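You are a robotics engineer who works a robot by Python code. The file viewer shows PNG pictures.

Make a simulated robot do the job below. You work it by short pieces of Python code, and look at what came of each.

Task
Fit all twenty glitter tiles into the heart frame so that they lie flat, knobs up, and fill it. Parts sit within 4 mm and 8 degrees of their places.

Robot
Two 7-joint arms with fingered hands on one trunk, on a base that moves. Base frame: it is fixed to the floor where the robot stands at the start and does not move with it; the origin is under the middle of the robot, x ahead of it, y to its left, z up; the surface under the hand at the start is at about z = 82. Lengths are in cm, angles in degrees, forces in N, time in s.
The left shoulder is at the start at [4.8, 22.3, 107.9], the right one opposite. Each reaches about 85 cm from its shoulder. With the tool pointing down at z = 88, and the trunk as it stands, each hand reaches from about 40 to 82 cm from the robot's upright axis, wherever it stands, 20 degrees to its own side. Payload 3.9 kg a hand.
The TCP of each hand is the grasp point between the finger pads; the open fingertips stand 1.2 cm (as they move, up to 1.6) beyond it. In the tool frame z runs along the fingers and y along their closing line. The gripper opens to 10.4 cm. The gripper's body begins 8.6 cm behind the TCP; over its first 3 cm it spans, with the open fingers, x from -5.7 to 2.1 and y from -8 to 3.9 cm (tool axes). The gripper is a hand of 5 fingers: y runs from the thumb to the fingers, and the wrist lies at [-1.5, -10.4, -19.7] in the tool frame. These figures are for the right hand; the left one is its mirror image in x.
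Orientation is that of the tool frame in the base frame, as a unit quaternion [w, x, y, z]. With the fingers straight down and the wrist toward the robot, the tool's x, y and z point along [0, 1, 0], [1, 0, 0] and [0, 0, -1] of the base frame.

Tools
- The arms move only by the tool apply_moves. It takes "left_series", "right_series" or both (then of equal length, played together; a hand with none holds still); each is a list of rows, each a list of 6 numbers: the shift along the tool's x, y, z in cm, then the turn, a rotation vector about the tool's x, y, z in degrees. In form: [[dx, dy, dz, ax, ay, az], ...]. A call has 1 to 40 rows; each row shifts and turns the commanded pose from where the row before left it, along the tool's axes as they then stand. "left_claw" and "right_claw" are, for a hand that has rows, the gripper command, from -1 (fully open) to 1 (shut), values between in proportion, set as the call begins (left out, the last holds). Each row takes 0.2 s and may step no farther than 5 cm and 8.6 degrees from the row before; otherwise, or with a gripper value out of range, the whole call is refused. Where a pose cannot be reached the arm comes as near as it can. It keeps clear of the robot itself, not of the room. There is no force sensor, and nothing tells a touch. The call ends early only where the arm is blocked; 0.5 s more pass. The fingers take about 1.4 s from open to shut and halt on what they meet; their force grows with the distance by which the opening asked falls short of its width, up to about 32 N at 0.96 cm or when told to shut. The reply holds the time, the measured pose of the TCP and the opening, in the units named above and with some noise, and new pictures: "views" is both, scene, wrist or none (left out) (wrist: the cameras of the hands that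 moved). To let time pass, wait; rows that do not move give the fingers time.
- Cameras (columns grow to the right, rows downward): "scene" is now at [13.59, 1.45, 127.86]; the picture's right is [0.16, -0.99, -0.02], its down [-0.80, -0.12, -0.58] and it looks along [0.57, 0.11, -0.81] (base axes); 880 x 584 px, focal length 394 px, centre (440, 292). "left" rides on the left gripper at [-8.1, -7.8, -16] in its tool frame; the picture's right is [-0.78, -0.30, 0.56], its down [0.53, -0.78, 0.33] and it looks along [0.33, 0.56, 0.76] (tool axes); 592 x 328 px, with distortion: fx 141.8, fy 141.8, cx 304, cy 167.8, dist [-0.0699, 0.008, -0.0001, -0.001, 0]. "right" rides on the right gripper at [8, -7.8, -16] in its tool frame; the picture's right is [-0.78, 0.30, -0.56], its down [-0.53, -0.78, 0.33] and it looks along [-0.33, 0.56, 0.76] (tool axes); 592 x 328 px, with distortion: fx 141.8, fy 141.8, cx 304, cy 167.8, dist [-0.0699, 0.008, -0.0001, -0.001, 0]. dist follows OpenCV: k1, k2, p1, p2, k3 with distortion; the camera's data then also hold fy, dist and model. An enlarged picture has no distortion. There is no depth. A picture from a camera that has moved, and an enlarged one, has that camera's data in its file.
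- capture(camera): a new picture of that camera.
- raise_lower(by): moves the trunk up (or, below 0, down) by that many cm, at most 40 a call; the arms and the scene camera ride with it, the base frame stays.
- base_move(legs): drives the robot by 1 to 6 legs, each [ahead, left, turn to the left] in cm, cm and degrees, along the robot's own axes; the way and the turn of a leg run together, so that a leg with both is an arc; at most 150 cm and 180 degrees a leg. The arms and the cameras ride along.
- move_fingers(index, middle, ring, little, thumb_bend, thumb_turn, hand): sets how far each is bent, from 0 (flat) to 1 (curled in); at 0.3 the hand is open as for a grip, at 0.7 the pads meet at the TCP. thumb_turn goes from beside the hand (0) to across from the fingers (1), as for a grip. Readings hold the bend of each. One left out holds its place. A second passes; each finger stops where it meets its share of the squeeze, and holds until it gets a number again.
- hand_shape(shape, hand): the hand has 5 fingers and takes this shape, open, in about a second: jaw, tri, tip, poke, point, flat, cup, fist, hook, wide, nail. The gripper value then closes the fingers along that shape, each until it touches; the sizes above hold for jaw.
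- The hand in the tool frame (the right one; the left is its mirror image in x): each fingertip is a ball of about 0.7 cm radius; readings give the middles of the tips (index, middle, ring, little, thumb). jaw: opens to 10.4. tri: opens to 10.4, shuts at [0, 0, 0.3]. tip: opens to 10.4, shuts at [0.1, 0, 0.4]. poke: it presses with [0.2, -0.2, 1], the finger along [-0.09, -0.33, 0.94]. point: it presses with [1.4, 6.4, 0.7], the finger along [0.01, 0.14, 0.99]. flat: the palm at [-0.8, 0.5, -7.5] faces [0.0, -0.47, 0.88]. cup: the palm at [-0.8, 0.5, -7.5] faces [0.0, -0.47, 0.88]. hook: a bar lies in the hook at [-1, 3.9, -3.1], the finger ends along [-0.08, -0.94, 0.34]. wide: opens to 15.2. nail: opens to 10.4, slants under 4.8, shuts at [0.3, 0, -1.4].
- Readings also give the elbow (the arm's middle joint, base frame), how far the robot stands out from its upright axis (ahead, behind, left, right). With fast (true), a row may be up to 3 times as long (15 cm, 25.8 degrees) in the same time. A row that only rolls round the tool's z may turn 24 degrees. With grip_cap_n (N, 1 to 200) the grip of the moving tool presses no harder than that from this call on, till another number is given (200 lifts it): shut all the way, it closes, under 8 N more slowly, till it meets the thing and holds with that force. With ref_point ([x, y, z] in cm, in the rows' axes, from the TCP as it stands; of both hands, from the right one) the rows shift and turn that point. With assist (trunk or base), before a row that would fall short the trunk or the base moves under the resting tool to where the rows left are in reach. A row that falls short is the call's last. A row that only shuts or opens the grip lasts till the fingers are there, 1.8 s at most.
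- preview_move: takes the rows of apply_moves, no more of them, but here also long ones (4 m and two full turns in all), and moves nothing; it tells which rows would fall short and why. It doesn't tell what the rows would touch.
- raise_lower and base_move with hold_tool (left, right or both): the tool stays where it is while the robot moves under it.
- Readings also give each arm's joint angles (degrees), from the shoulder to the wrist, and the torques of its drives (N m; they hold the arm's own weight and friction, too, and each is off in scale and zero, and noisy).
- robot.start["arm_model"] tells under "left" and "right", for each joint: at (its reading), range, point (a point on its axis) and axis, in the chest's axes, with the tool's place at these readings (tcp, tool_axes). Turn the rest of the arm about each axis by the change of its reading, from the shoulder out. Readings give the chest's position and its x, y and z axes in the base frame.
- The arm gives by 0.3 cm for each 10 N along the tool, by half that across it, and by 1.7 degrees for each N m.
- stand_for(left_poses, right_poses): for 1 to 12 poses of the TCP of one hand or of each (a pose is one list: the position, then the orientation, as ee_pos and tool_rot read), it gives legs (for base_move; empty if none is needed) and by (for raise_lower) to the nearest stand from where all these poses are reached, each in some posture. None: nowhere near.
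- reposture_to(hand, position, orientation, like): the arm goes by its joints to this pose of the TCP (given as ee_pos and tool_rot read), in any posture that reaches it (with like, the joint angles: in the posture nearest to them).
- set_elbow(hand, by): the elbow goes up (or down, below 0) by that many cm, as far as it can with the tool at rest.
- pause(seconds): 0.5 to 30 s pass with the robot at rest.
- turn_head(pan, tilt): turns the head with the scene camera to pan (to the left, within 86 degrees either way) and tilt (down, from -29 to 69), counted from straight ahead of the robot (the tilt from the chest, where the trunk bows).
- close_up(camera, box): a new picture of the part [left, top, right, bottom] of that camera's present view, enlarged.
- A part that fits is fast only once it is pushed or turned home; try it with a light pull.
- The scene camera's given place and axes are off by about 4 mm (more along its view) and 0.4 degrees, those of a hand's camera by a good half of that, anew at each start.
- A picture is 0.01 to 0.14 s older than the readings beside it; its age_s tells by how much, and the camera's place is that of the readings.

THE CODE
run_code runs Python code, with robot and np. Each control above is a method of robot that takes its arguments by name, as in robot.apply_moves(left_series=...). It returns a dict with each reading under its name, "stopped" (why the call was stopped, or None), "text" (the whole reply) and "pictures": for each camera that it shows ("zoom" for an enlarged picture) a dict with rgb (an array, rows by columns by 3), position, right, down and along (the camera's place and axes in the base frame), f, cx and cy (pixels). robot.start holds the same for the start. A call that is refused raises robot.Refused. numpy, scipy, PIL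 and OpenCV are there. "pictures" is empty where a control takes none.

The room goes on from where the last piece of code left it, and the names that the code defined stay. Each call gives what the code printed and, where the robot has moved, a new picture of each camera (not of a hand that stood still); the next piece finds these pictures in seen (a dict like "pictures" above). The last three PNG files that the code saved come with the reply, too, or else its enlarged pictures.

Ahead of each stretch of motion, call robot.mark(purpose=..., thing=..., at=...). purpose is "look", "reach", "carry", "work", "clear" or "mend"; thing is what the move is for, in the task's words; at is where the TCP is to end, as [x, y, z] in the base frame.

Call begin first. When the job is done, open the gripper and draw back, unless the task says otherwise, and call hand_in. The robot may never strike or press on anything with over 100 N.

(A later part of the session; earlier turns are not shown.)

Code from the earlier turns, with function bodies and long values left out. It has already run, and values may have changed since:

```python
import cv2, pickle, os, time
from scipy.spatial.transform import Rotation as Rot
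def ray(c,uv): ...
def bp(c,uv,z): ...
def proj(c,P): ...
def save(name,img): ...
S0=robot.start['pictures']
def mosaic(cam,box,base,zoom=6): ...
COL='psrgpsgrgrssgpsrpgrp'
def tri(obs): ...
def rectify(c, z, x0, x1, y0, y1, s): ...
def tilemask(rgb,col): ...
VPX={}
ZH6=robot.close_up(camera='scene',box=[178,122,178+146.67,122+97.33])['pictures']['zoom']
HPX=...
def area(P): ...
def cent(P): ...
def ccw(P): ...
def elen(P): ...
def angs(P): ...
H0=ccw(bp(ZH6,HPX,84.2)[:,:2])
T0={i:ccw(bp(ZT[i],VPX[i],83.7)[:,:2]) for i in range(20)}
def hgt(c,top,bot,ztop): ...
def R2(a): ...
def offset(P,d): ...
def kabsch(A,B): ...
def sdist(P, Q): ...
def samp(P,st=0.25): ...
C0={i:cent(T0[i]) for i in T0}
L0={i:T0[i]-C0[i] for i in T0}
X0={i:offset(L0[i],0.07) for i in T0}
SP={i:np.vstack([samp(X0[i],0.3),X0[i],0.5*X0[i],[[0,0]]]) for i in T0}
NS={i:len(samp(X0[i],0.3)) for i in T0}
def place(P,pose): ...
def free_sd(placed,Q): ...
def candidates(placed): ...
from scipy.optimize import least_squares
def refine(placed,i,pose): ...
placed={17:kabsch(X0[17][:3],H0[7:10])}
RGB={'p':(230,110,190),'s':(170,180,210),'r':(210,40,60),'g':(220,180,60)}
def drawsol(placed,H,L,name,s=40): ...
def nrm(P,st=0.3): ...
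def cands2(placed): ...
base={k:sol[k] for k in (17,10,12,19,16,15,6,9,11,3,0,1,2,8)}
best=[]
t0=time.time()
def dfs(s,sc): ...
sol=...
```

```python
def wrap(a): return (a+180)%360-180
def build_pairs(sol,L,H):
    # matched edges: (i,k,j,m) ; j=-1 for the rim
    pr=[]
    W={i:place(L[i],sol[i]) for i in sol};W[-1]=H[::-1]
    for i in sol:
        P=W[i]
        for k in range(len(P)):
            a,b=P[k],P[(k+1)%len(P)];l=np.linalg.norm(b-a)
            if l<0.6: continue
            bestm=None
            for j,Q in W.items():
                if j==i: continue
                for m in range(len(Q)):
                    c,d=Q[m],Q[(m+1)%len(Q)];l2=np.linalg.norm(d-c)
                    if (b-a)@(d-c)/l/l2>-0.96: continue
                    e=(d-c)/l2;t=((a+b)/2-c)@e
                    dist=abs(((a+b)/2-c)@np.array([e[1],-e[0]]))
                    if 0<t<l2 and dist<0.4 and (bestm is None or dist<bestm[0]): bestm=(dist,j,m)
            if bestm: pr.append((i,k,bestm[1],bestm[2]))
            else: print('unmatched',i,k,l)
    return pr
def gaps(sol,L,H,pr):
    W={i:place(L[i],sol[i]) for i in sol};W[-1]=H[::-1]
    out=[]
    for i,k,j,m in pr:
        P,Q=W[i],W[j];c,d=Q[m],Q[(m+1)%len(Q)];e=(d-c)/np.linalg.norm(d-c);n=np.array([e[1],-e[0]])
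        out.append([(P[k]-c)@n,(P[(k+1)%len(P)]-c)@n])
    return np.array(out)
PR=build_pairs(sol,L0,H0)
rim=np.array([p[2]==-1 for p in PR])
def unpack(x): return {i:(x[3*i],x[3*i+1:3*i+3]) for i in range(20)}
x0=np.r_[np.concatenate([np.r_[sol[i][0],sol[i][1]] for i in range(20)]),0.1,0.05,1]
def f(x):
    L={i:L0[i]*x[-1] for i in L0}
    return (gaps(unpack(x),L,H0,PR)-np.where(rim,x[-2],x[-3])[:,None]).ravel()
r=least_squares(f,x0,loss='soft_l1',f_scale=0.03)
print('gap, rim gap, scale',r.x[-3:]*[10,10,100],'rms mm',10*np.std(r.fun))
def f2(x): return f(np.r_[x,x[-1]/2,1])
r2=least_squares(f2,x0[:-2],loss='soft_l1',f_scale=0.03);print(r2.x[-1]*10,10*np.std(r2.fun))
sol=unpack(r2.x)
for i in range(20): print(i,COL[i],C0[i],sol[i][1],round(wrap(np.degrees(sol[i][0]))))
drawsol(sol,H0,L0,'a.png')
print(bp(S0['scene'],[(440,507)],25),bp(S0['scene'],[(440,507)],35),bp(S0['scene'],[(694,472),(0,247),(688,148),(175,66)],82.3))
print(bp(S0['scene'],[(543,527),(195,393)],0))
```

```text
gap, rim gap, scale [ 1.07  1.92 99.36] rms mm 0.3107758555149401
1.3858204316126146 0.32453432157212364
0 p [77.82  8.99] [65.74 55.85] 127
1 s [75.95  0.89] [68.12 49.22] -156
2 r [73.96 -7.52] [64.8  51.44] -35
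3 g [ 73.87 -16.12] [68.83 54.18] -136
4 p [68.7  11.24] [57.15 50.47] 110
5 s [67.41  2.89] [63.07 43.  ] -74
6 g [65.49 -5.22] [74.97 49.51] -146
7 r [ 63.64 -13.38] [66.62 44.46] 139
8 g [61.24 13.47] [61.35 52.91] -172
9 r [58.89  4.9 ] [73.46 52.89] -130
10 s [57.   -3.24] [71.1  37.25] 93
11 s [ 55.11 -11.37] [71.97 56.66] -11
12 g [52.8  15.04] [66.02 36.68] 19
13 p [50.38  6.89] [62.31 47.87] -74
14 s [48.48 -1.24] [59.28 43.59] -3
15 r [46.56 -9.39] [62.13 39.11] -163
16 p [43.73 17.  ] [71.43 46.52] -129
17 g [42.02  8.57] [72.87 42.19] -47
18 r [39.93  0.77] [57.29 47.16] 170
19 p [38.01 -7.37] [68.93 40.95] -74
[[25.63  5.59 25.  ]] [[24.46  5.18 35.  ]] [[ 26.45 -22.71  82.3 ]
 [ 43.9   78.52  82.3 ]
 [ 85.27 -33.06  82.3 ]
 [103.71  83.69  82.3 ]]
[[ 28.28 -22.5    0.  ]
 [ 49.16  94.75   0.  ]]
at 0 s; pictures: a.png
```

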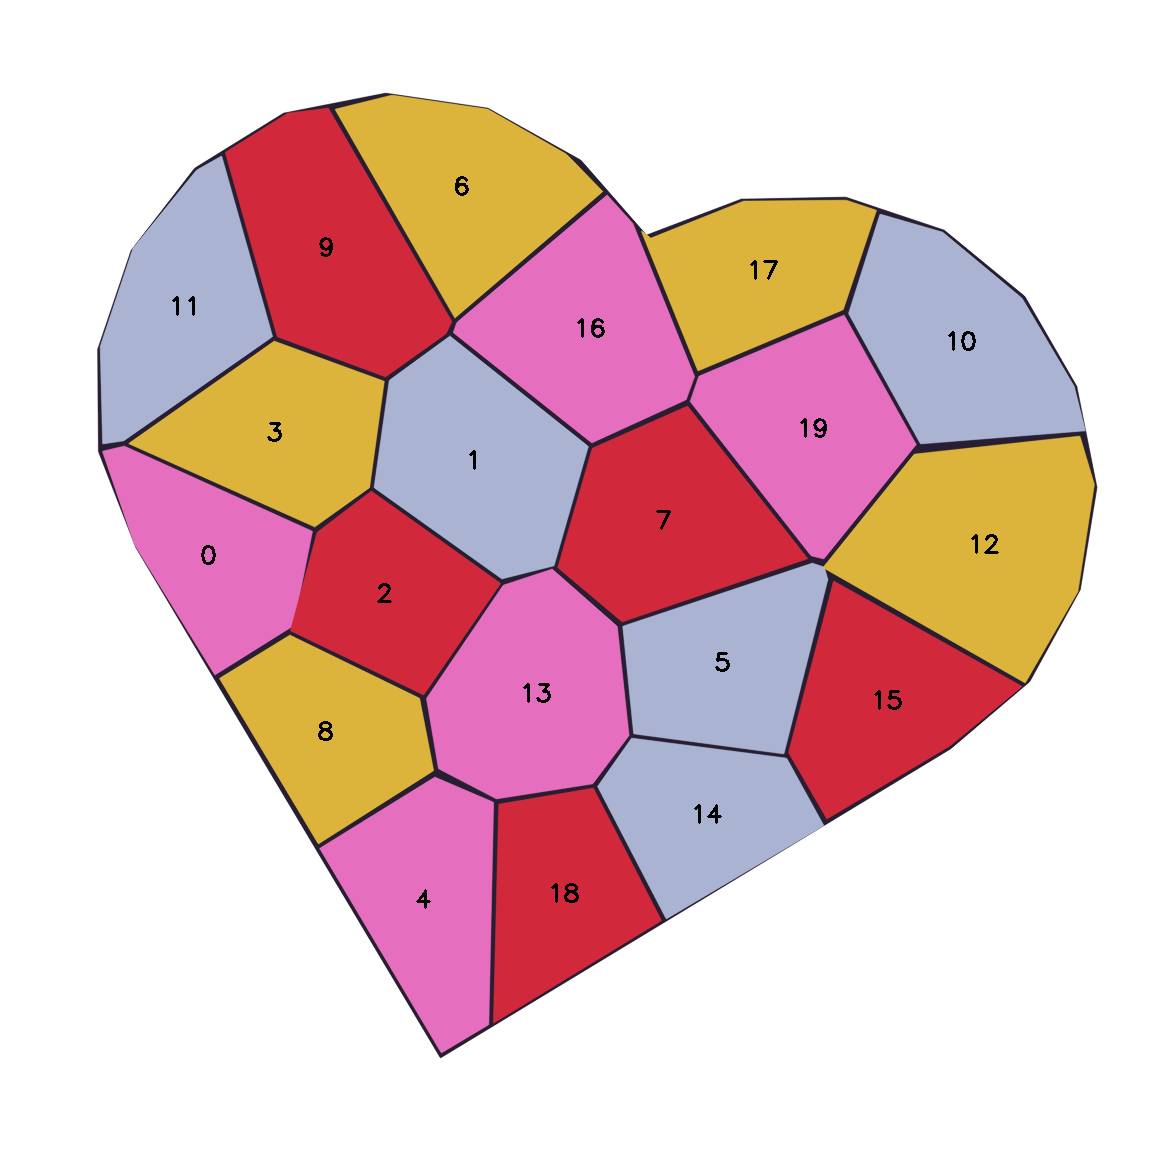

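```python
AM=robot.start['arm_model']
def rodr(w,a):
    K=np.array([[0,-w[2],w[1]],[w[2],0,-w[0]],[-w[1],w[0],0]]);return np.eye(3)+np.sin(a)*K+(1-np.cos(a))*K@K
class Arm:
    def __init__(s,m):
        s.q0=np.radians(m['at']);s.lim=np.radians(m['range']);s.p=np.array(m['point']);s.a=np.array(m['axis']);s.a/=np.linalg.norm(s.a,axis=1)[:,None]
        s.t=np.array(m['tcp']);s.R=Rot.from_matrix(np.array(m['tool_axes']).T).as_matrix()
    def fk(s,q,full=False):
        R=np.eye(3);t=np.zeros(3);P=[];A=[]
        for k in range(7):
            P.append(R@s.p[k]+t);A.append(R@s.a[k])
            Rk=rodr(s.a[k],q[k]-s.q0[k]);t=t+R@(s.p[k]-Rk@s.p[k]);R=R@Rk
        p=R@s.t+t;Rt=R@s.R
        if full: return p,Rt,np.array(P),np.array(A)
        return p,Rt
    def ik(s,p,R,q,it=60,mar=np.radians(3),center=0.0):
        q=q.copy();lo=s.lim[:,0]+mar;hi=s.lim[:,1]-mar
        for _ in range(it):
            pp,RR,P,A=s.fk(q,True)
            e=np.r_[p-pp,20*Rot.from_matrix(R@RR.T).as_rotvec()]
            if np.abs(e).max()<0.02: return q,True
            J=np.vstack([np.cross(A,pp-P).T,20*A.T])
            act=np.ones(7,bool)
            for __ in range(3):
                Ja=J*act
                dq=Ja.T@np.linalg.solve(Ja@Ja.T+1.0*np.eye(6),e)
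                bad=((q<=lo+1e-6)&(dq<0))|((q>=hi-1e-6)&(dq>0))
                if not bad.any():break
                act&=~bad
            dq*=min(1,0.4/max(1e-9,np.abs(dq).max()))
            q=np.clip(q+dq,lo,hi)
        return q,False
AL=Arm(AM['left']);AR=Arm(AM['right'])
RD=np.array([[0,1,0],[1,0,0],[0,0,-1.]]).T
def Rz(d): return Rot.from_euler('z',d,degrees=True).as_matrix()
def Ryaw(d): return Rz(d)@RD
def chest(r): return np.array(r['chest position']),np.array(r['chest axes']).T
def yawrange(arm,ch,p,q0=None):
    cp,cR=ch;pl=cR.T@(np.array(p)-cp)
    sh=cR@arm.p[1]+cp
    y0=round(np.degrees(np.arctan2(p[1]-sh[1],p[0]-sh[0]))/10)*10
    q,ok=arm.ik(pl,cR.T@Ryaw(y0),arm.q0,150)
    if not ok: return None
    out=[]
    for sg in (-1,1):
        qq=q;y=y0
        while abs(y-y0)<260:
            q2,ok=arm.ik(pl,cR.T@Ryaw(y+sg*5),qq,25)
            if not ok:break
            qq=q2;y+=sg*5
        out.append(y)
    return out
CH0=chest(robot.start)
for i in range(20):
    a=yawrange(AL,CH0,[*C0[i],85]);b=yawrange(AL,CH0,[*sol[i][1],85]);c=yawrange(AR,CH0,[*C0[i],85])
    print(i,a,b,round(wrap(np.degrees(sol[i][0]))),'right',c)
def quat(R): q=Rot.from_matrix(R).as_quat();return [q[3],q[0],q[1],q[2]]
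print(robot.stand_for(left_poses=[[*C0[3],85,*quat(Ryaw(0))],[*sol[3][1],85,*quat(Ryaw(-100))],[*C0[19],85,*quat(Ryaw(0))]]))
```

```text
0 None [-10, 85] 127 right None
1 None [-20, 80] -156 right None
2 None [-30, 95] -35 right [-35, 40]
3 None [5, 65] -136 right [-50, 45]
4 [-75, 70] [-65, 140] 110 right [0, 45]
5 [-80, 60] [-60, 115] -74 right [-40, 70]
6 [-80, 40] None -146 right [-75, 90]
7 [-75, 15] [-40, 95] 139 right [-100, 105]
8 [-120, 115] [-40, 115] -172 right [-20, 85]
9 [-130, 110] None -130 right [-70, 115]
10 [-130, 85] [-35, 75] 93 right [-115, 140]
11 [-120, 45] None -11 right [-135, 190]
12 [-205, 130] [-60, 105] 19 right [-35, 125]
13 [-220, 120] [-50, 115] -74 right [-85, 165]
14 [-220, 115] [-80, 140] -3 right [-115, 225]
15 [-180, 75] [-75, 125] -163 right [-110, 230]
16 [-235, 105] [-10, 65] -129 right [-30, 155]
17 [-245, 75] [-10, 60] -47 right [-85, 225]
18 [-255, 100] [-80, 145] 170 right [-95, 255]
19 [-255, 75] [-40, 85] -74 right [-65, 260]
{'stopped': None, 'text': 'legs: [[7.5, 30.0, 0.0], [0.0, 0.0, -60.0]]\nby: -10.0', 'legs': [[7.5, 30.0, 0.0], [0.0, 0.0, -60.0]], 'by': -10.0, 'pictures': {}}
at 0 s; pictures: scene
```

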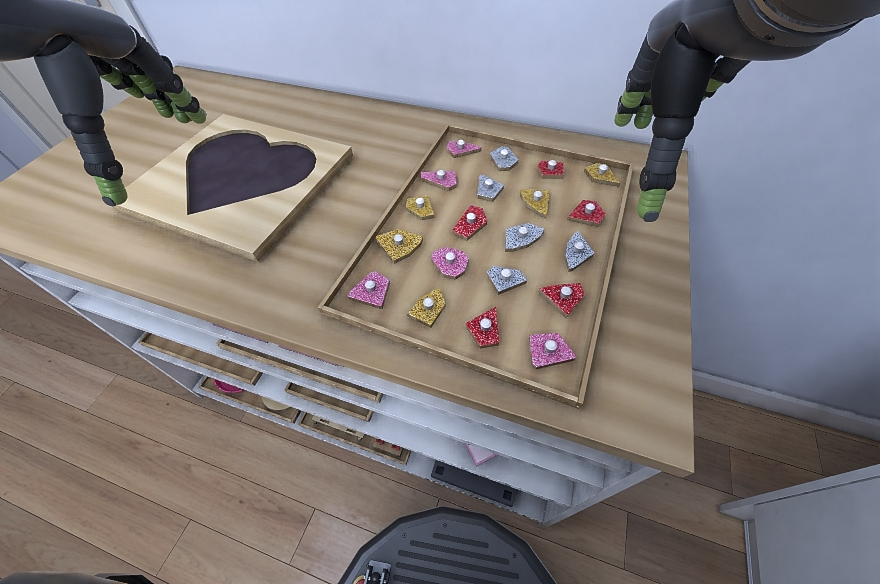

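```python
a=rectify(S0['right'],20,-50,50,-50,60,7);b=rectify(S0['left'],20,-50,50,-50,60,7)
for im in (a,b):
    for x in range(-50,51,10): cv2.line(im,(0,(50-x)*7),(770,(50-x)*7),(255,255,0) if x else (255,0,0),1)
    for y in range(-50,61,10): cv2.line(im,((60-y)*7,0),((60-y)*7,700),(255,255,0) if y else (255,0,0),1)
save('a.png',np.hstack([a,b]))
z1=robot.close_up(camera='right',box=[20,200,260,328])['pictures']['zoom']
z2=robot.close_up(camera='left',box=[380,190,592,328])['pictures']['zoom']
z3=robot.close_up(camera='scene',box=[0,240,700,584])['pictures']['zoom']
save('b.png',np.hstack([z1['rgb'],z2['rgb']]));save('c.png',z3['rgb'])
```

```text
at 0 s; pictures: a.png, b.png, c.png
```

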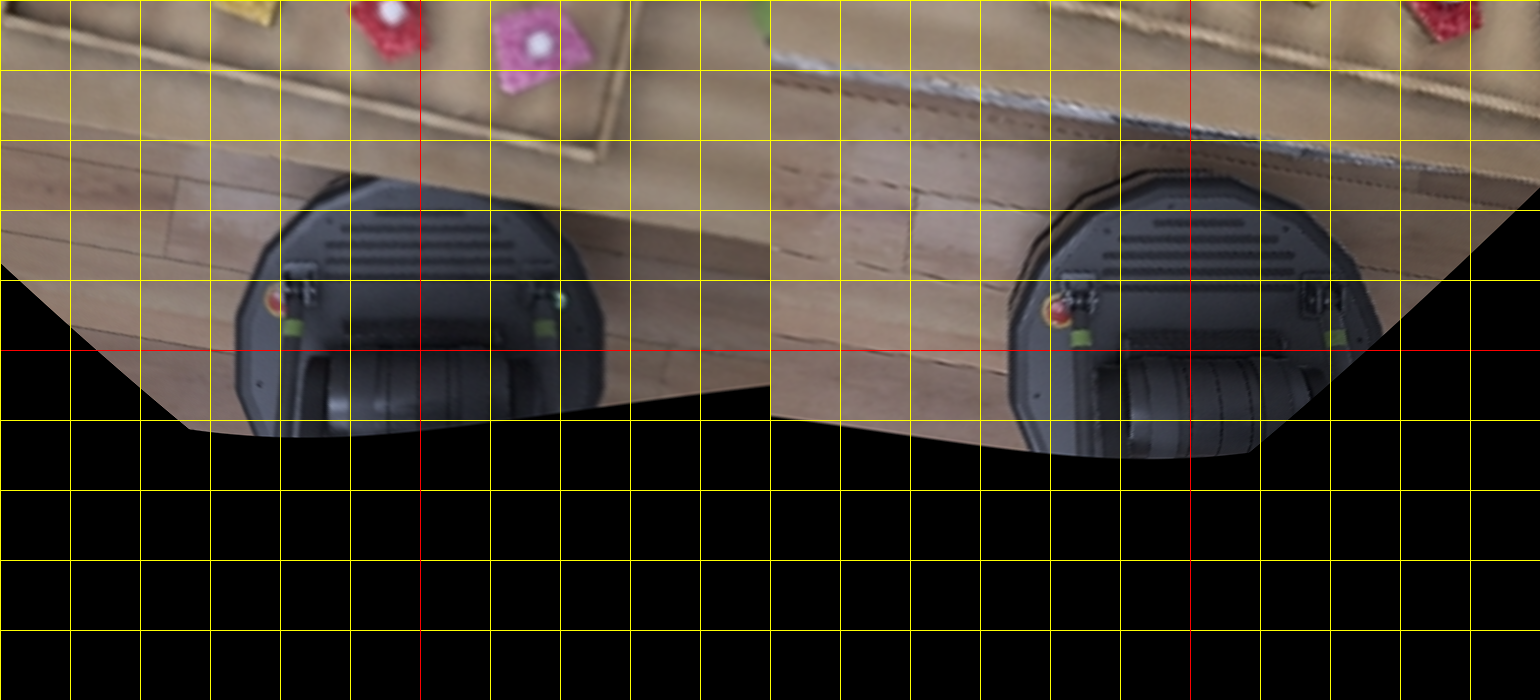

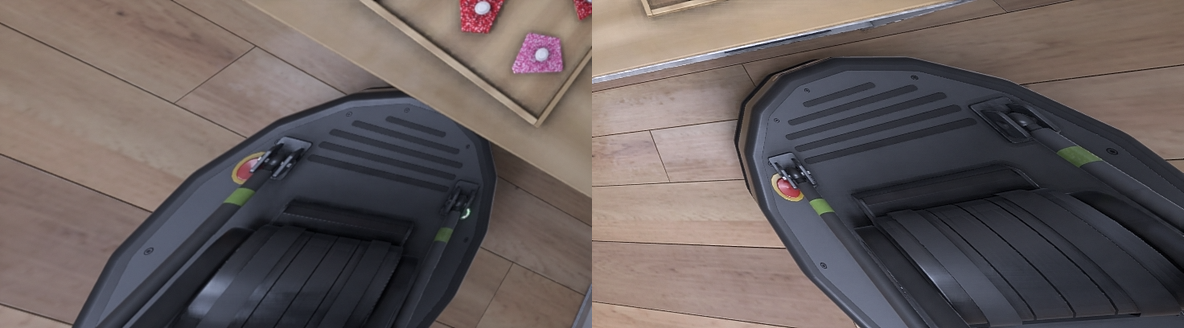

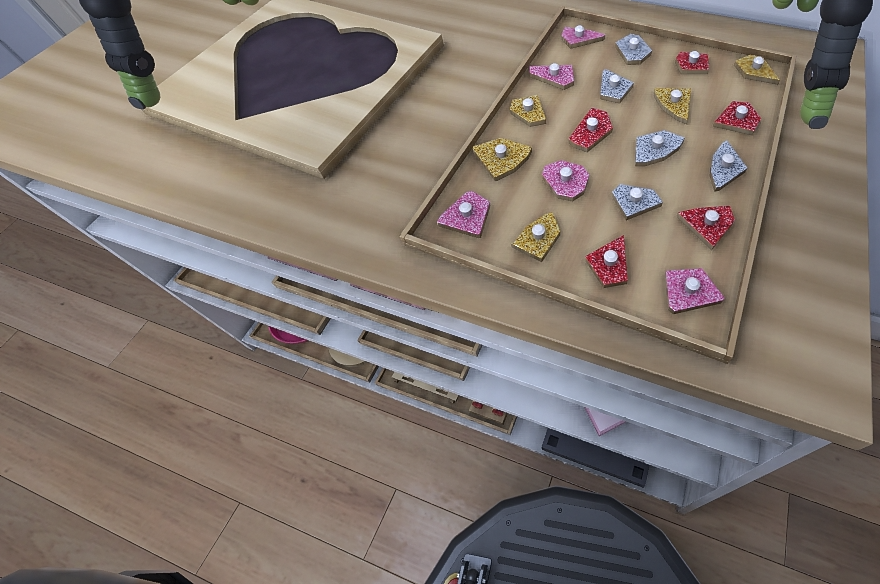

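```python
import multiprocessing as mp
print(os.cpu_count())
def yawrange2(arm,ch,p,st=10):
    cp,cR=ch;pl=cR.T@(np.array(p)-cp)
    sh=cR@arm.p[1]+cp
    y0=round(np.degrees(np.arctan2(p[1]-sh[1],p[0]-sh[0]))/st)*st
    q,ok=arm.ik(pl,cR.T@Ryaw(y0),arm.q0,60)
    if not ok: return (np.nan,np.nan)
    out=[]
    for sg in (-1,1):
        qq=q;y=y0
        while abs(y-y0)<230:
            q2,ok=arm.ik(pl,cR.T@Ryaw(y+sg*st),qq,20)
            if not ok:break
            qq=q2;y+=sg*st
        out.append(y)
    return out
t0=time.time()
RS=np.arange(30,80,5);AZ=np.arange(-45,120,15)
MAP={}
sh0=CH0[1]@AL.p[1]+CH0[0]
for dz in (-10,0,10):
    M=np.zeros((len(RS),len(AZ),2))
    for a,r_ in enumerate(RS):
        for b,az in enumerate(AZ):
            p=[sh0[0]+r_*np.cos(np.radians(az)),sh0[1]+r_*np.sin(np.radians(az)),85.5-dz]
            M[a,b]=np.array(yawrange2(AL,CH0,p))-az
    MAP[dz]=M
    print(dz,time.time()-t0);print('   ',AZ)
    for a,r_ in enumerate(RS): print(r_,' '.join('%4.0f/%-4.0f'%tuple(m) for m in M[a]))
```

```text
2
-10 14.015581369400024
    [-45 -30 -15   0  15  30  45  60  75  90 105]
30  nan/nan   nan/nan   nan/nan   nan/nan   nan/nan   nan/nan   nan/nan   nan/nan   nan/nan   nan/nan   nan/nan 
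35 -225/135  -230/140  -225/125  -230/110  -225/95   -210/90   -225/115  -230/120  -225/125   nan/nan   nan/nan 
40 -215/125  -210/150  -215/135  -210/120  -215/115  -200/100  -155/135  -210/150  -215/145   nan/nan   nan/nan 
45 -185/125  -200/150  -195/135  -200/130  -195/125  -170/120  -155/145  -200/150  -195/155  -200/150   nan/nan 
50 -145/95   -150/140  -155/145  -150/140  -155/135  -150/120  -145/85   -120/150  -155/155  -150/150   nan/nan 
55 -105/75   -120/110  -115/125  -120/120  -115/115  -120/110  -115/105  -120/130  -115/125  -120/130  -115/125 
60  -75/55    -90/90    -85/105   -90/100   -85/105   -90/100   -85/105   -90/100   -85/105   -90/100   -85/105 
65  -55/35    -60/60    -55/75    -60/80    -55/75    -60/80    -55/75    -60/80    -55/75    -60/70    -55/75  
70  nan/nan   -30/40    -35/45    -30/50    -35/45    -30/50    -35/45    -30/50    -25/45    -30/40    -35/45  
75  nan/nan   nan/nan   nan/nan   nan/nan   nan/nan   nan/nan   nan/nan   nan/nan   nan/nan   nan/nan   nan/nan 
0 21.902843952178955
    [-45 -30 -15   0  15  30  45  60  75  90 105]
30  nan/nan   nan/nan   nan/nan   nan/nan   nan/nan   nan/nan   nan/nan   nan/nan   nan/nan   nan/nan   nan/nan 
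35  nan/nan   nan/nan  -235/-5    nan/nan   nan/nan   nan/nan  -235/-5    nan/nan   nan/nan   nan/nan   nan/nan 
40 -225/105  -220/130  -225/115  -220/110  -225/105  -220/100  -225/95   -220/140  -225/145   nan/nan   nan/nan 
45 -205/115  -210/130  -205/125  -210/120  -205/115  -210/110  -205/105  -210/150  -205/145   -10/150   nan/nan 
50 -145/95   -190/140  -185/145  -190/140  -185/135  -190/130  -185/125  -170/70   -185/155  -190/150   nan/nan 
55 -105/75   -120/120  -125/135  -120/140  -125/135  -120/140  -125/135  -120/130  -125/135  -120/140  -125/45  
60  -85/55    -90/90    -85/105   -90/110   -85/105   -90/110   -85/105   -90/110   -85/105   -90/110   -85/65  
65  -55/35    -60/60    -65/75    -60/80    -65/75    -60/80    -65/75    -60/80    -65/75    -60/80    -65/75  
70  nan/nan   -30/40    -35/45    -30/50    -35/45    -30/50    -35/45    -30/50    -35/45    -30/50    -35/45  
75  nan/nan   nan/nan   nan/nan   nan/nan   nan/nan   nan/nan   nan/nan   nan/nan   nan/nan   nan/nan   nan/nan 
10 29.75103187561035
    [-45 -30 -15   0  15  30  45  60  75  90 105]
30  nan/nan   nan/nan   nan/nan   nan/nan   nan/nan   nan/nan   nan/nan   nan/nan   nan/nan   nan/nan   nan/nan 
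35 -225/85   -230/70   -235/85   -230/80   -225/85   -230/80   -235/85   -230/80   -225/85    -50/80    -35/85  
40 -225/95   -220/100  -225/95   -220/100  -225/95   -230/100  -235/95   -230/90   -225/95   -230/100   -35/145 
45 -205/105  -210/110  -205/105  -210/110  -205/105  -210/110  -205/105  -230/110  -225/105  -230/110   -35/145 
50 -135/95   -190/130  -185/125  -190/140  -185/125  -190/140  -185/125  -130/130  -225/125  -230/130  -225/155 
55 -105/75   -110/110  -115/125  -110/130  -115/125  -110/130  -115/125  -110/130  -105/125  -110/130  -115/125 
60  -75/55    -80/80    -85/95    -80/100   -85/95    -80/100   -85/95    -80/100   -75/95    -80/100   -85/95  
65  -45/25    -60/60    -55/75    -60/70    -55/75    -60/70    -55/75    -60/70    -45/75    -60/70    -55/75  
70  nan/nan   -20/30    -25/45    -20/40    -25/45    -20/40    -25/45    -20/40    -25/45    -20/40    -25/45  
75  nan/nan   nan/nan   nan/nan   nan/nan   nan/nan   nan/nan   nan/nan   nan/nan   nan/nan   nan/nan   nan/nan
at 0 s; pictures: none, as the robot has not moved
```

```python
def pose_of(r,h):
    q=r[h+'_tool_rot'];return np.array(r[h+'_ee_pos']),Rot.from_quat([q[1],q[2],q[3],q[0]]).as_matrix()
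def rows_from(poses):
    out=[]
    for (p0,R0),(p1,R1) in zip(poses[:-1],poses[1:]):
        out.append([*(R0.T@(p1-p0)),*Rot.from_matrix(R0.T@R1).as_rotvec(degrees=True)])
    return [[float(v) for v in r] for r in out]
p0=pose_of(robot.start,'right')
t0=time.time()
ps=[p0,(np.array([50,-20,86.]),Ryaw(0))]+[(np.array([50,-20,86.]),Ryaw(y)) for y in range(15,240,15)]
r=robot.preview_move(right_series=rows_from(ps));print(r,time.time()-t0)
ps=[p0,(np.array([50,-20,86.]),Ryaw(0))]+[(np.array([50,-20,86.]),Ryaw(-y)) for y in range(15,240,15)]
r=robot.preview_move(right_series=rows_from(ps));print(r['text'],time.time()-t0)
ps=[p0]+[(np.array([x,-20,86.]),Ryaw(0)) for x in range(45,20,-2)]
r=robot.preview_move(right_series=rows_from(ps));print(r['text'],time.time()-t0)
z=robot.close_up(camera='scene',box=[0,0,300,400])['pictures']['zoom'];save('a.png',z['rgb'])
```

```text
{'stopped': None, 'text': 'every row is in reach\nright fingertips at the last pose, as now bent (base frame): [[46.2, -24.6, 85.8], [44.9, -23.5, 85.7], [43.7, -22.3, 86.1], [42.8, -21.1, 88.0], [54.0, -15.9, 85.9]]', 'every row is in reach': '', 'right fingertips at the last pose, as now bent (base frame)': [[46.2, -24.6, 85.8], [44.9, -23.5, 85.7], [43.7, -22.3, 86.1], [42.8, -21.1, 88.0], [54.0, -15.9, 85.9]], 'pictures': {}} 0.6332428455352783
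right hand would fall short: row 11, 12, 13, 14, 15, 16 (row 11: joint 3, 7 at its end (1 is at the shoulder); short by 0.1 cm and 15.0 degrees; another posture of the arm reaches the last pose; with assist the robot looks for a place from which the rows are in reach)
right fingertips at the last pose, as now bent (base frame): [[45.3, -16.4, 85.8], [46.4, -15.1, 85.7], [47.6, -13.9, 86.1], [48.8, -13.0, 88.0], [54.0, -24.2, 85.9]] 1.1395151615142822
right hand would fall short: row 5, 6, 7, 8, 9, 10, 11, 12, 13 (row 5: joint 4 at its end (1 is at the shoulder); short by 1.7 cm and 0.0 degrees; no clear posture reaches the last pose from here; it does with the base -7.1 cm ahead and 7.1 to the left and the trunk moved by 15.0; with assist the robot looks for a place from which the rows are in reach)
right fingertips at the last pose, as now bent (base frame): [[26.6, -19.5, 85.8], [26.7, -21.2, 85.7], [26.7, -22.9, 86.1], [26.5, -24.4, 88.0], [14.9, -20.1, 85.9]] 1.4626667499542236
at 0 s; pictures: scene, a.png
```

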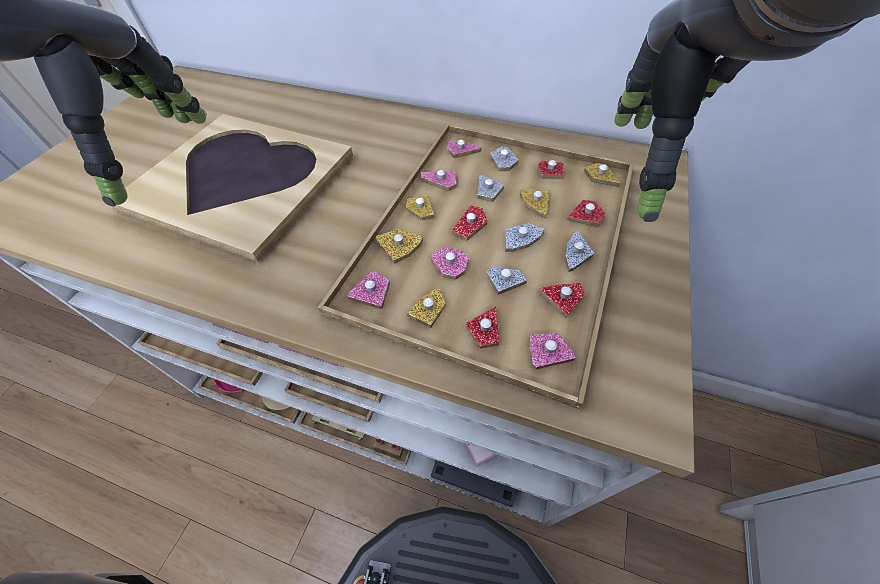

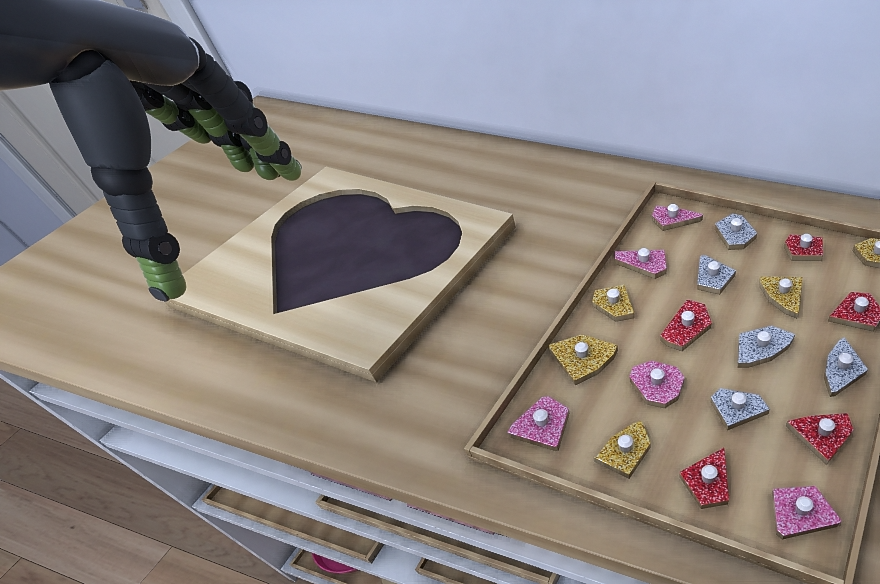

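```python
for j4 in (2,20,30,45,120,135,144):
    q=AR.q0.copy();q[3]=np.radians(j4);_,_,P,_=AR.fk(q,True);print(j4,np.linalg.norm(P[5]-P[1]).round(1),end='; ')
print()
DEL={i:wrap(np.degrees(sol[i][0])) for i in range(20)}
nT=np.array([0.985,-0.170]);tT=np.array([0.170,0.985])
def wr(p,yaw):
    y=np.radians(yaw);return np.stack([p[0]-10.45*np.cos(y)+1.5*np.sin(y),p[1]-10.45*np.sin(y)-1.5*np.cos(y),0*y+p[2]+19.7],-1)
def tile_margin(sh,i):
    ph=np.arange(-260,260,5.);best=(-99,)
    a=np.degrees(np.arctan2(*(C0[i]-sh[:2])[::-1]));b=np.degrees(np.arctan2(*(sol[i][1]-sh[:2])[::-1]))
    for D in (DEL[i],DEL[i]+360,DEL[i]-360):
        d1=np.linalg.norm(wr([*C0[i],86],ph)-sh,axis=1);d2=np.linalg.norm(wr([*sol[i][1],86],ph+D)-sh,axis=1)
        m=np.min([62-d1,62-d2,d1-21,d2-21,(ph-a+105)/8,(190-(ph-a))/8,(ph+D-b+105)/8,(190-(ph+D-b))/8],axis=0)
        k=m.argmax()
        if m[k]>best[0]: best=(m[k],ph[k],D)
    return best
res=[]
for s in range(20,55,3):
  for h in range(-10,65,5):
    for dz in (0,5,10,15):
        b=0.5*nT+s*tT
        sh=np.r_[b+R2(np.radians(h))@[4.7,-22.4],108+dz]
        m=[tile_margin(sh,i) for i in range(20)]
        res.append((min(x[0] for x in m),s,h,dz,sh,m))
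res.sort(key=lambda t:-t[0])
for t in res[:8]: print(t[:5])
for h in (10,20,25,30,35,40):
    t=[t for t in res if t[2]==h][0];print(t[:5])
print([(i,round(x[0],1),x[1],round(x[2])) for i,x in enumerate(res[0][5])])
```

```text
2 63.1; 20 62.7; 30 61.9; 45 59.7; 120 35.0; 135 27.9; 144 23.4; 
(np.float64(6.374304395919211), 41, 55, 0, array([ 28.51,  31.3 , 108.  ]))
(np.float64(6.248369416893377), 38, 60, 0, array([ 28.7 ,  30.22, 108.  ]))
(np.float64(6.125695604080789), 41, 55, 5, array([ 28.51,  31.3 , 113.  ]))
(np.float64(6.115756734977616), 35, 60, 0, array([ 28.19,  27.26, 108.  ]))
(np.float64(6.115756734977616), 35, 60, 5, array([ 28.19,  27.26, 113.  ]))
(np.float64(5.995877219120857), 41, 60, 0, array([ 29.21,  33.17, 108.  ]))
(np.float64(5.984611430053329), 38, 60, 5, array([ 28.7 ,  30.22, 113.  ]))
(np.float64(5.984611430053329), 38, 60, 10, array([ 28.7 ,  30.22, 118.  ]))
(np.float64(-1.6870510421169413), 50, 10, 0, array([ 17.51,  27.92, 108.  ]))
(np.float64(1.0010169741042603), 50, 20, 0, array([ 21.07,  29.72, 108.  ]))
(np.float64(2.336489798798496), 50, 25, 0, array([ 22.72,  30.85, 108.  ]))
(np.float64(3.3936469662574353), 44, 30, 0, array([ 23.24,  26.21, 108.  ]))
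(np.float64(4.450872387243166), 47, 35, 0, array([ 25.18,  30.56, 108.  ]))
(np.float64(5.373212035167562), 44, 40, 0, array([ 25.97,  29.12, 108.  ]))
[(0, np.float64(14.0), np.float64(-15.0), 127), (1, np.float64(9.1), np.float64(-65.0), 204), (2, np.float64(6.4), np.float64(10.0), -35), (3, np.float64(6.8), np.float64(-60.0), 224), (4, np.float64(14.1), np.float64(0.0), 110), (5, np.float64(7.6), np.float64(50.0), -74), (6, np.float64(7.4), np.float64(-90.0), 214), (7, np.float64(14.0), np.float64(-45.0), 139), (8, np.float64(7.9), np.float64(-70.0), 188), (9, np.float64(6.4), np.float64(-95.0), 230), (10, np.float64(15.7), np.float64(-20.0), 93), (11, np.float64(10.4), np.float64(20.0), -11), (12, np.float64(12.0), np.float64(60.0), 19), (13, np.float64(8.1), np.float64(60.0), -74), (14, np.float64(7.2), np.float64(70.0), -3), (15, np.float64(10.8), np.float64(-80.0), 197), (16, np.float64(6.4), np.float64(95.0), -129), (17, np.float64(10.7), np.float64(45.0), -47), (18, np.float64(8.0), np.float64(-15.0), 170), (19, np.float64(8.0), np.float64(50.0), -74)]
at 0 s; pictures: none, as the robot has not moved
```

```python
def rodv(w,a):
    a=np.asarray(a);K=np.array([[0,-w[2],w[1]],[w[2],0,-w[0]],[-w[1],w[0],0]])
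    return np.eye(3)+np.sin(a)[...,None,None]*K+(1-np.cos(a))[...,None,None]*(K@K)
def sub1(w,u,v):
    u=u-(u@w)[...,None]*w;v=v-(v@w)[...,None]*w
    return np.arctan2(np.cross(u,v)@w,(u*v).sum(-1))
def dec3(R,a1,a2,a3,sg):
    v=R@a3
    g=np.arctan2(a1@np.cross(a2,a3),a1@a3)
    t2=g+sg*np.arccos(np.clip(v@a1,-1,1))
    u=rodv(a2,t2)@a3
    t1=sub1(a1,u,v)
    R3=np.swapaxes(rodv(a1,t1)@rodv(a2,t2),-1,-2)@R
    t3=sub1(a3,np.broadcast_to(a2,v.shape),R3@a2)
    return np.stack([t1,t2,t3],-1)
class SRS:
    def __init__(s,arm):
        s.m=arm;s.S=arm.p[1];s.wt=arm.R.T@(arm.p[5]-arm.t)
        s.q4=np.radians(np.linspace(8,146,200))
        s.W0=arm.p[3]+rodv(arm.a[3],s.q4-arm.q0[3])@(arm.p[5]-arm.p[3])-s.S
        s.d=np.linalg.norm(s.W0,axis=1)
    def solve(s,p,R,n=72):
        m=s.m;W=p+R@s.wt-s.S;d=np.linalg.norm(W)
        if d>s.d[0] or d<s.d[-1]: return None
        q4=np.interp(-d,-s.d,s.q4);R4=rodv(m.a[3],q4-m.q0[3])
        W0=m.p[3]+R4@(m.p[5]-m.p[3])-s.S
        ax=np.cross(W0,W);an=np.arctan2(np.linalg.norm(ax),W0@W);Ra=rodv(ax/np.linalg.norm(ax),an)
        Rs=rodv(W/d,np.linspace(0,2*np.pi,n,endpoint=False))@Ra
        Rw=np.swapaxes(Rs@R4,1,2)@(R@m.R.T)
        E=Rs@(m.p[3]-s.S)+s.S
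        Q=[]
        for s1 in (1,-1):
            A=dec3(Rs,m.a[0],m.a[1],m.a[2],s1)
            for s2 in (1,-1):
                B=dec3(Rw,m.a[4],m.a[5],m.a[6],s2)
                q=np.c_[A,np.full(n,q4-m.q0[3]),B]+m.q0
                Q.append(wrap(np.degrees(q)))
        return np.array(Q),E
SR=SRS(AR)
LIM=np.array(AM['right']['range'])
Q,E=SR.solve(AR.t,AR.R,360)
for b in range(4):
    k=np.abs(Q[b]-AM['right']['at']).sum(1).argmin();print(b,Q[b,k])
BR=[b for b in range(4) if np.abs(Q[b]-AM['right']['at']).sum(1).min()<10][0]
def standchest(s,h,dz,n0=0.5):
    b=n0*nT+s*tT
    return np.r_[b+R2(np.radians(h))@[0.7,0.5],108.33+dz],Rz(h)@CH0[1]
def marg(ch,p,yaw):
    cp,cR=ch
    o=SR.solve(cR.T@(np.array(p)-cp),cR.T@Ryaw(yaw),48)
    if o is None: return -99,None
    Q,E=o;q=Q[BR];Ew=E@cR.T+cp
    m=np.minimum(q-LIM[:,0],LIM[:,1]-q)
    m[:,3]=np.minimum((q[:,3]-25),(144-q[:,3])*2)
    m=np.minimum(m.min(1),(Ew[:,2]-92)*3)
    m=np.minimum(m,(np.maximum(-E[:,1]-18,E[:,0]-22))*3)
    k=m.argmax();return m[k],(q[k],Ew[k])
YW=np.arange(-200,300,10)
def evalstand(ch,verbose=False):
    out=[]
    for i in range(20):
        a=np.array([marg(ch,[*C0[i],86],y)[0] for y in YW[:36]]);b=np.array([marg(ch,[*sol[i][1],86],y)[0] for y in YW[14:]])
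        a=np.r_[a,a[:14]];b=np.r_[b[-14:],b]
        az1=np.degrees(np.arctan2(*(C0[i]-(ch[0]+ch[1]@SR.S)[:2])[::-1]));az2=np.degrees(np.arctan2(*(sol[i][1]-(ch[0]+ch[1]@SR.S)[:2])[::-1]))
        a[(YW-az1<-140)|(YW-az1>200)]=-99;b[(YW-az2<-140)|(YW-az2>200)]=-99
        best=(-999,)
        for D in (DEL[i],DEL[i]+360,DEL[i]-360):
            m=np.minimum(a,np.interp(YW+D,YW,b,left=-99,right=-99));k=m.argmax()
            if m[k]>best[0]:best=(round(m[k]),int(YW[k]),round(D))
        out.append(best)
    return out
t0=time.time()
RES={}
for s in (38,44,50):
    for h in (25,35,45):
        for dz in (5,15):
            o=evalstand(standchest(s,h,dz));RES[s,h,dz]=o
            print(s,h,dz,[x[0] for x in o],round(time.time()-t0))
```

```text
0 [   4.89 -118.53  -26.43  119.24   78.02   65.43  137.49]
1 [-15.31 151.03  53.51 119.24 105.16 -60.48  77.74]
2 [105.09 -71.89  57.16 119.24  95.49  98.27 135.63]
3 [ 105.58   31.06  -57.75  119.24   74.79 -115.19   77.72]
38 25 5 [40, 29, 34, 8, 50, 38, 32, 44, 24, 28, 37, 38, 37, 28, 30, 38, 28, 29, 28, 38] 6
38 25 15 [44, 24, 32, -99, 59, 37, 24, 43, 29, 33, 35, 36, 43, 35, 32, 38, 48, 28, 26, 35] 12
38 35 5 [45, 37, 32, 27, 34, 33, 40, 48, 27, 31, 41, 37, 22, 33, 30, 45, 28, 35, 31, 42] 19
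38 35 15 [51, 36, 33, 15, 45, 39, 38, 47, 31, 32, 33, 32, 33, 30, 32, 40, 28, 28, 31, 34] 27
38 45 5 [44, 48, 30, 34, 40, 35, 45, 48, 30, 38, 45, 32, 25, 39, 31, 44, 32, 38, 25, 43] 35
38 45 15 [43, 45, 31, 25, 36, 38, 42, 43, 32, 37, 39, 36, 27, 34, 31, 39, 27, 28, 32, 32] 42
44 25 5 [49, 33, 29, 15, 40, 34, 36, 47, 29, 28, 40, 39, 29, 30, 30, 43, 26, 34, 31, 42] 48
44 25 15 [50, 31, 28, -34, 59, 33, 27, 46, 34, 36, 35, 38, 36, 32, 32, 40, 34, 28, 30, 36] 55
44 35 5 [42, 42, 27, 27, 37, 34, 42, 48, 30, 35, 45, 36, 25, 35, 31, 45, 34, 36, 25, 43] 62
44 35 15 [59, 40, 28, 16, 41, 38, 40, 44, 33, 36, 37, 36, 30, 34, 33, 39, 26, 28, 35, 33] 69
44 45 5 [47, 47, 25, 29, 43, 34, 48, 49, 34, 44, 40, 30, 25, 43, 29, 41, 38, 36, 23, 42] 78
44 45 15 [45, 47, 26, 23, 37, 39, 44, 41, 37, 41, 38, 35, 27, 37, 31, 41, 28, 32, 30, 34] 85
50 25 5 [52, 38, 25, 15, 37, 32, 38, 48, 27, 32, 44, 38, 25, 33, 29, 47, 32, 34, 29, 39] 93
50 25 15 [51, 34, 25, -2, 55, 33, 29, 46, 35, 36, 39, 37, 34, 35, 32, 45, 27, 29, 35, 37] 100
50 35 5 [46, 43, 21, 21, 41, 34, 47, 47, 33, 41, 46, 33, 23, 40, 29, 46, 37, 34, 29, 40] 106
50 35 15 [51, 40, 21, 8, 40, 36, 39, 42, 36, 41, 43, 38, 28, 39, 33, 39, 29, 31, 34, 31] 113
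50 45 5 [48, 45, 17, 17, 42, 33, 46, 43, 38, 47, 34, 28, 24, 43, 29, 30, 39, 36, 29, 38] 120
50 45 15 [48, 42, 20, 2, 38, 38, 40, 39, 40, 41, 43, 33, 26, 37, 28, 41, 33, 32, 37, 32] 127
at 0 s; pictures: none, as the robot has not moved
```

```python
im=rectify(S0['left'],0,-60,160,-20,260,4)
for x in range(-60,161,20): cv2.line(im,(0,(160-x)*4),(1120,(160-x)*4),(255,255,0) if x else (255,0,0),1)
for y in range(-20,261,20): cv2.line(im,((260-y)*4,0),((260-y)*4,880),(255,255,0) if y else (255,0,0),1)
save('a.png',im)
z=robot.close_up(camera='left',box=[100,130,400,328])['pictures']['zoom'];save('b.png',z['rgb'])
```

```text
at 0 s; pictures: a.png, b.png
```

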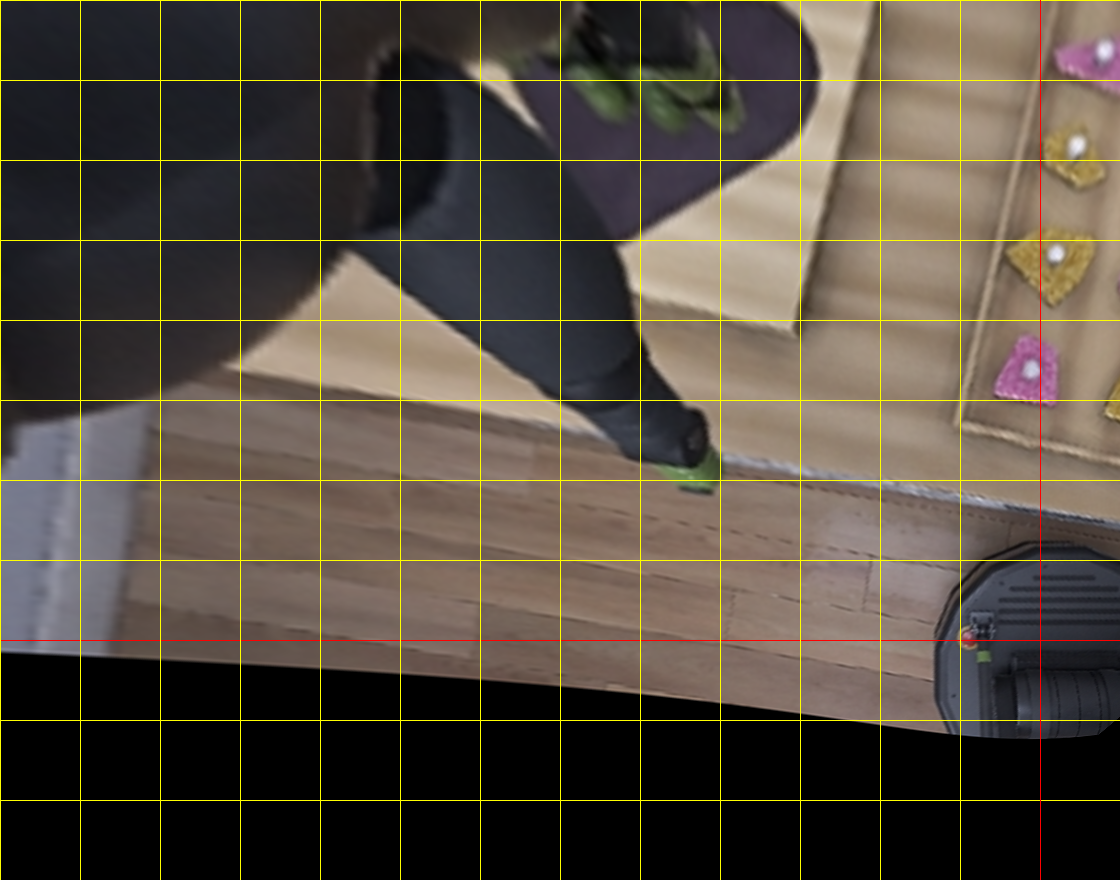

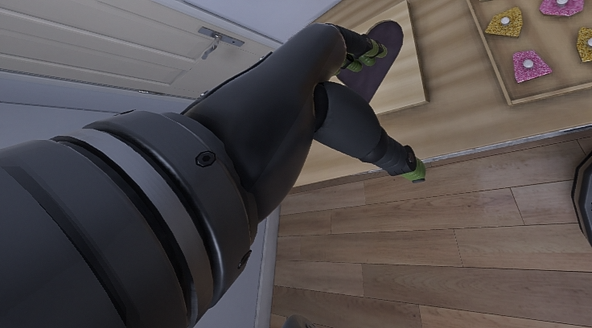

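```python
pickle.dump(dict(VPX=VPX,HPX=HPX,ZH6=ZH6,sol=sol,T0=T0,H0=H0),open('model0.pkl','wb'))
robot.mark(purpose='reach',thing='glitter tiles and heart frame (working stand)',at=[46.2,59.4,117.7])
r=robot.raise_lower(by=10);print(r['text'])
```

```text
t: 1.8
left_ee_pos: [39.52, 31.49, 116.67]
left_tool_rot: [0.002, 0.706, 0.708, 0.0]
left_grip_width: 10.37
left_shape: jaw
left_bend: [0.3, 0.3, 0.3, 0.3, 0.3, 0.97]
left_fingertips: [[-0.62, 5.78, 0.27], [1.15, 5.83, 0.39], [2.82, 5.88, -0.08], [4.31, 5.77, -1.88], [-0.04, -5.92, 0.24]]
left_joint angles: [71.5, 61.4, -24.0, 122.1, 74.9, -112.1, 43.0]
left_joint torques: [9.66, 2.55, 4.43, -1.27, -0.37, 0.55, -0.01]
left_elbow: [18.07, 50.7, 114.68]
right_ee_pos: [42.61, -9.65, 117.57]
right_tool_rot: [0.001, 0.707, 0.707, 0.0]
right_grip_width: 10.36
right_shape: jaw
right_bend: [0.3, 0.3, 0.3, 0.3, 0.3, 0.97]
right_fingertips: [[0.66, 5.83, 0.33], [-1.09, 5.92, 0.4], [-2.79, 5.89, -0.04], [-4.29, 5.64, -1.87], [0.04, -5.85, 0.17]]
right_joint angles: [95.3, 29.5, -55.8, 115.2, 68.3, -115.1, 72.0]
right_joint torques: [14.54, 0.16, 8.19, -2.23, -0.61, 0.11, -0.08]
right_elbow: [31.04, -36.97, 121.67]
trunk travel left (down, up): [-30.0, 9.1]
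robot x, y, heading: [0.21, -0.31, -0.2]
stands out: [50.2, 36.7, 58.8, 44.4]
chest position: [-1.93, 0.14, 118.64]
chest axes: [[0.9995, 0.0, -0.0323], [0.0, 1.0, -0.001], [0.0323, 0.001, 0.9995]]
head pan, tilt: [9.4, 46.9]
at 2 s; pictures: scene, right, left
```

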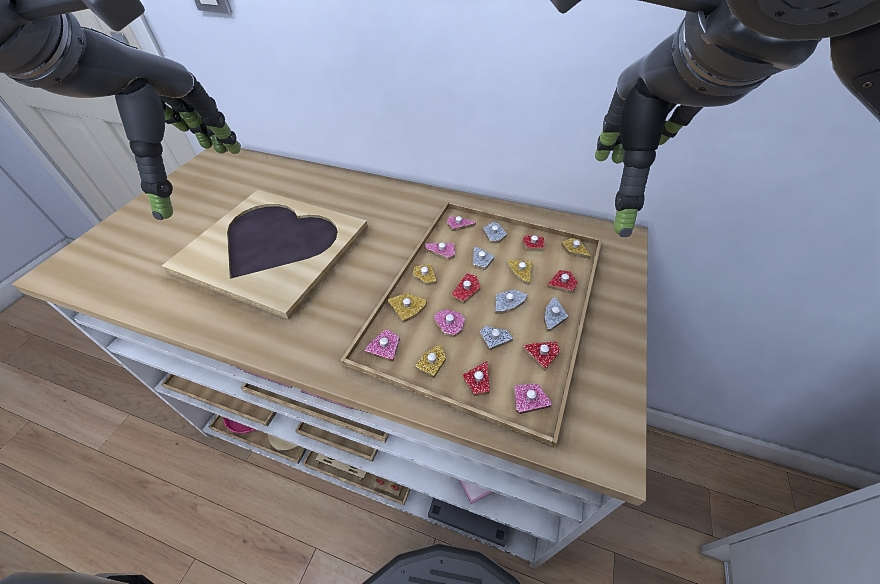

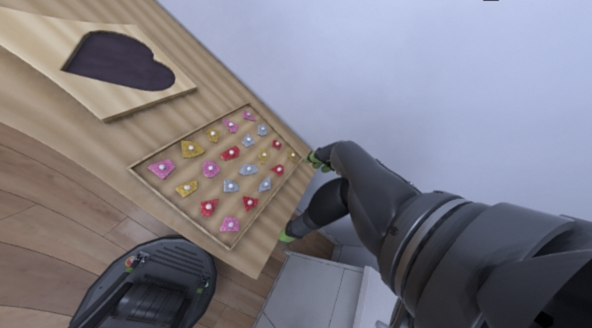

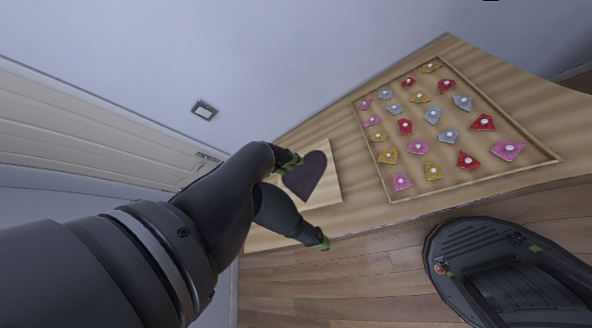

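```python
r1=r;CH1=chest(r1);S1=dict(seen)
def standchest(s,h,n0=0.5):
    b=n0*nT+s*tT
    return np.r_[b+R2(np.radians(h))@[-2.1,0.45],CH1[0][2]],Rz(h)@CH1[1]
for s in (36,40,44):
    for h in (40,45,50,55):
        o=evalstand(standchest(s,h,1.0));print(s,h,[x[0] for x in o])
def zoom_at(cam,base,P,zoom=6):
    H,W=base['rgb'].shape[:2];u,v=proj(base,P)[0];w=W/zoom;h=H/zoom
    u=np.clip(u,w/2,W-w/2);v=np.clip(v,h/2,H-h/2)
    return robot.close_up(camera=cam,box=[float(u-w/2),float(v-h/2),float(u+w/2),float(v+h/2)])['pictures']['zoom']
Z1=[zoom_at('scene',S1['scene'],[*np.mean([C0[j] for j in g],0),84]) for g in ([0,1,4,5],[2,3,6,7],[8,9,12,13],[10,11,14,15],[16,17],[18,19])]
Z1h=zoom_at('scene',S1['scene'],[65,46,84])
Z1r=zoom_at('right',S1['right'],[65,46,84],2.5)
save('a.png',Z1h['rgb'])
```

```text
36 40 [45, 38, 35, 15, 34, 35, 37, 48, 28, 35, 37, 37, 26, 31, 31, 42, 26, 30, 32, 37]
36 45 [40, 42, 34, 22, 36, 37, 40, 44, 29, 36, 37, 37, 27, 31, 32, 39, 27, 31, 34, 35]
36 50 [43, 47, 33, 29, 37, 38, 42, 44, 33, 38, 39, 36, 26, 36, 34, 38, 29, 34, 32, 36]
36 55 [45, 47, 32, 30, 38, 39, 42, 48, 36, 41, 43, 35, 27, 37, 35, 40, 31, 37, 31, 38]
40 40 [44, 42, 30, 18, 35, 37, 40, 46, 28, 36, 38, 38, 27, 34, 31, 40, 27, 32, 34, 37]
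40 45 [42, 47, 29, 25, 36, 37, 43, 44, 32, 38, 40, 36, 25, 37, 33, 40, 30, 33, 34, 35]
40 50 [45, 48, 28, 28, 38, 39, 43, 46, 37, 42, 43, 35, 27, 38, 34, 42, 31, 36, 29, 37]
40 55 [47, 45, 27, 33, 39, 38, 41, 47, 39, 42, 38, 32, 30, 39, 34, 40, 34, 40, 25, 38]
44 40 [42, 43, 26, 20, 37, 37, 44, 44, 33, 39, 41, 39, 25, 37, 32, 40, 30, 32, 32, 35]
44 45 [45, 45, 26, 26, 38, 38, 43, 44, 36, 42, 43, 37, 27, 38, 34, 43, 32, 35, 28, 36]
44 50 [47, 46, 25, 29, 39, 39, 43, 47, 38, 44, 41, 34, 30, 40, 34, 43, 34, 38, 24, 36]
44 55 [47, 44, 23, 29, 39, 39, 39, 46, 40, 40, 35, 31, 30, 38, 32, 32, 36, 39, 25, 37]
at 2 s; pictures: a.png
```

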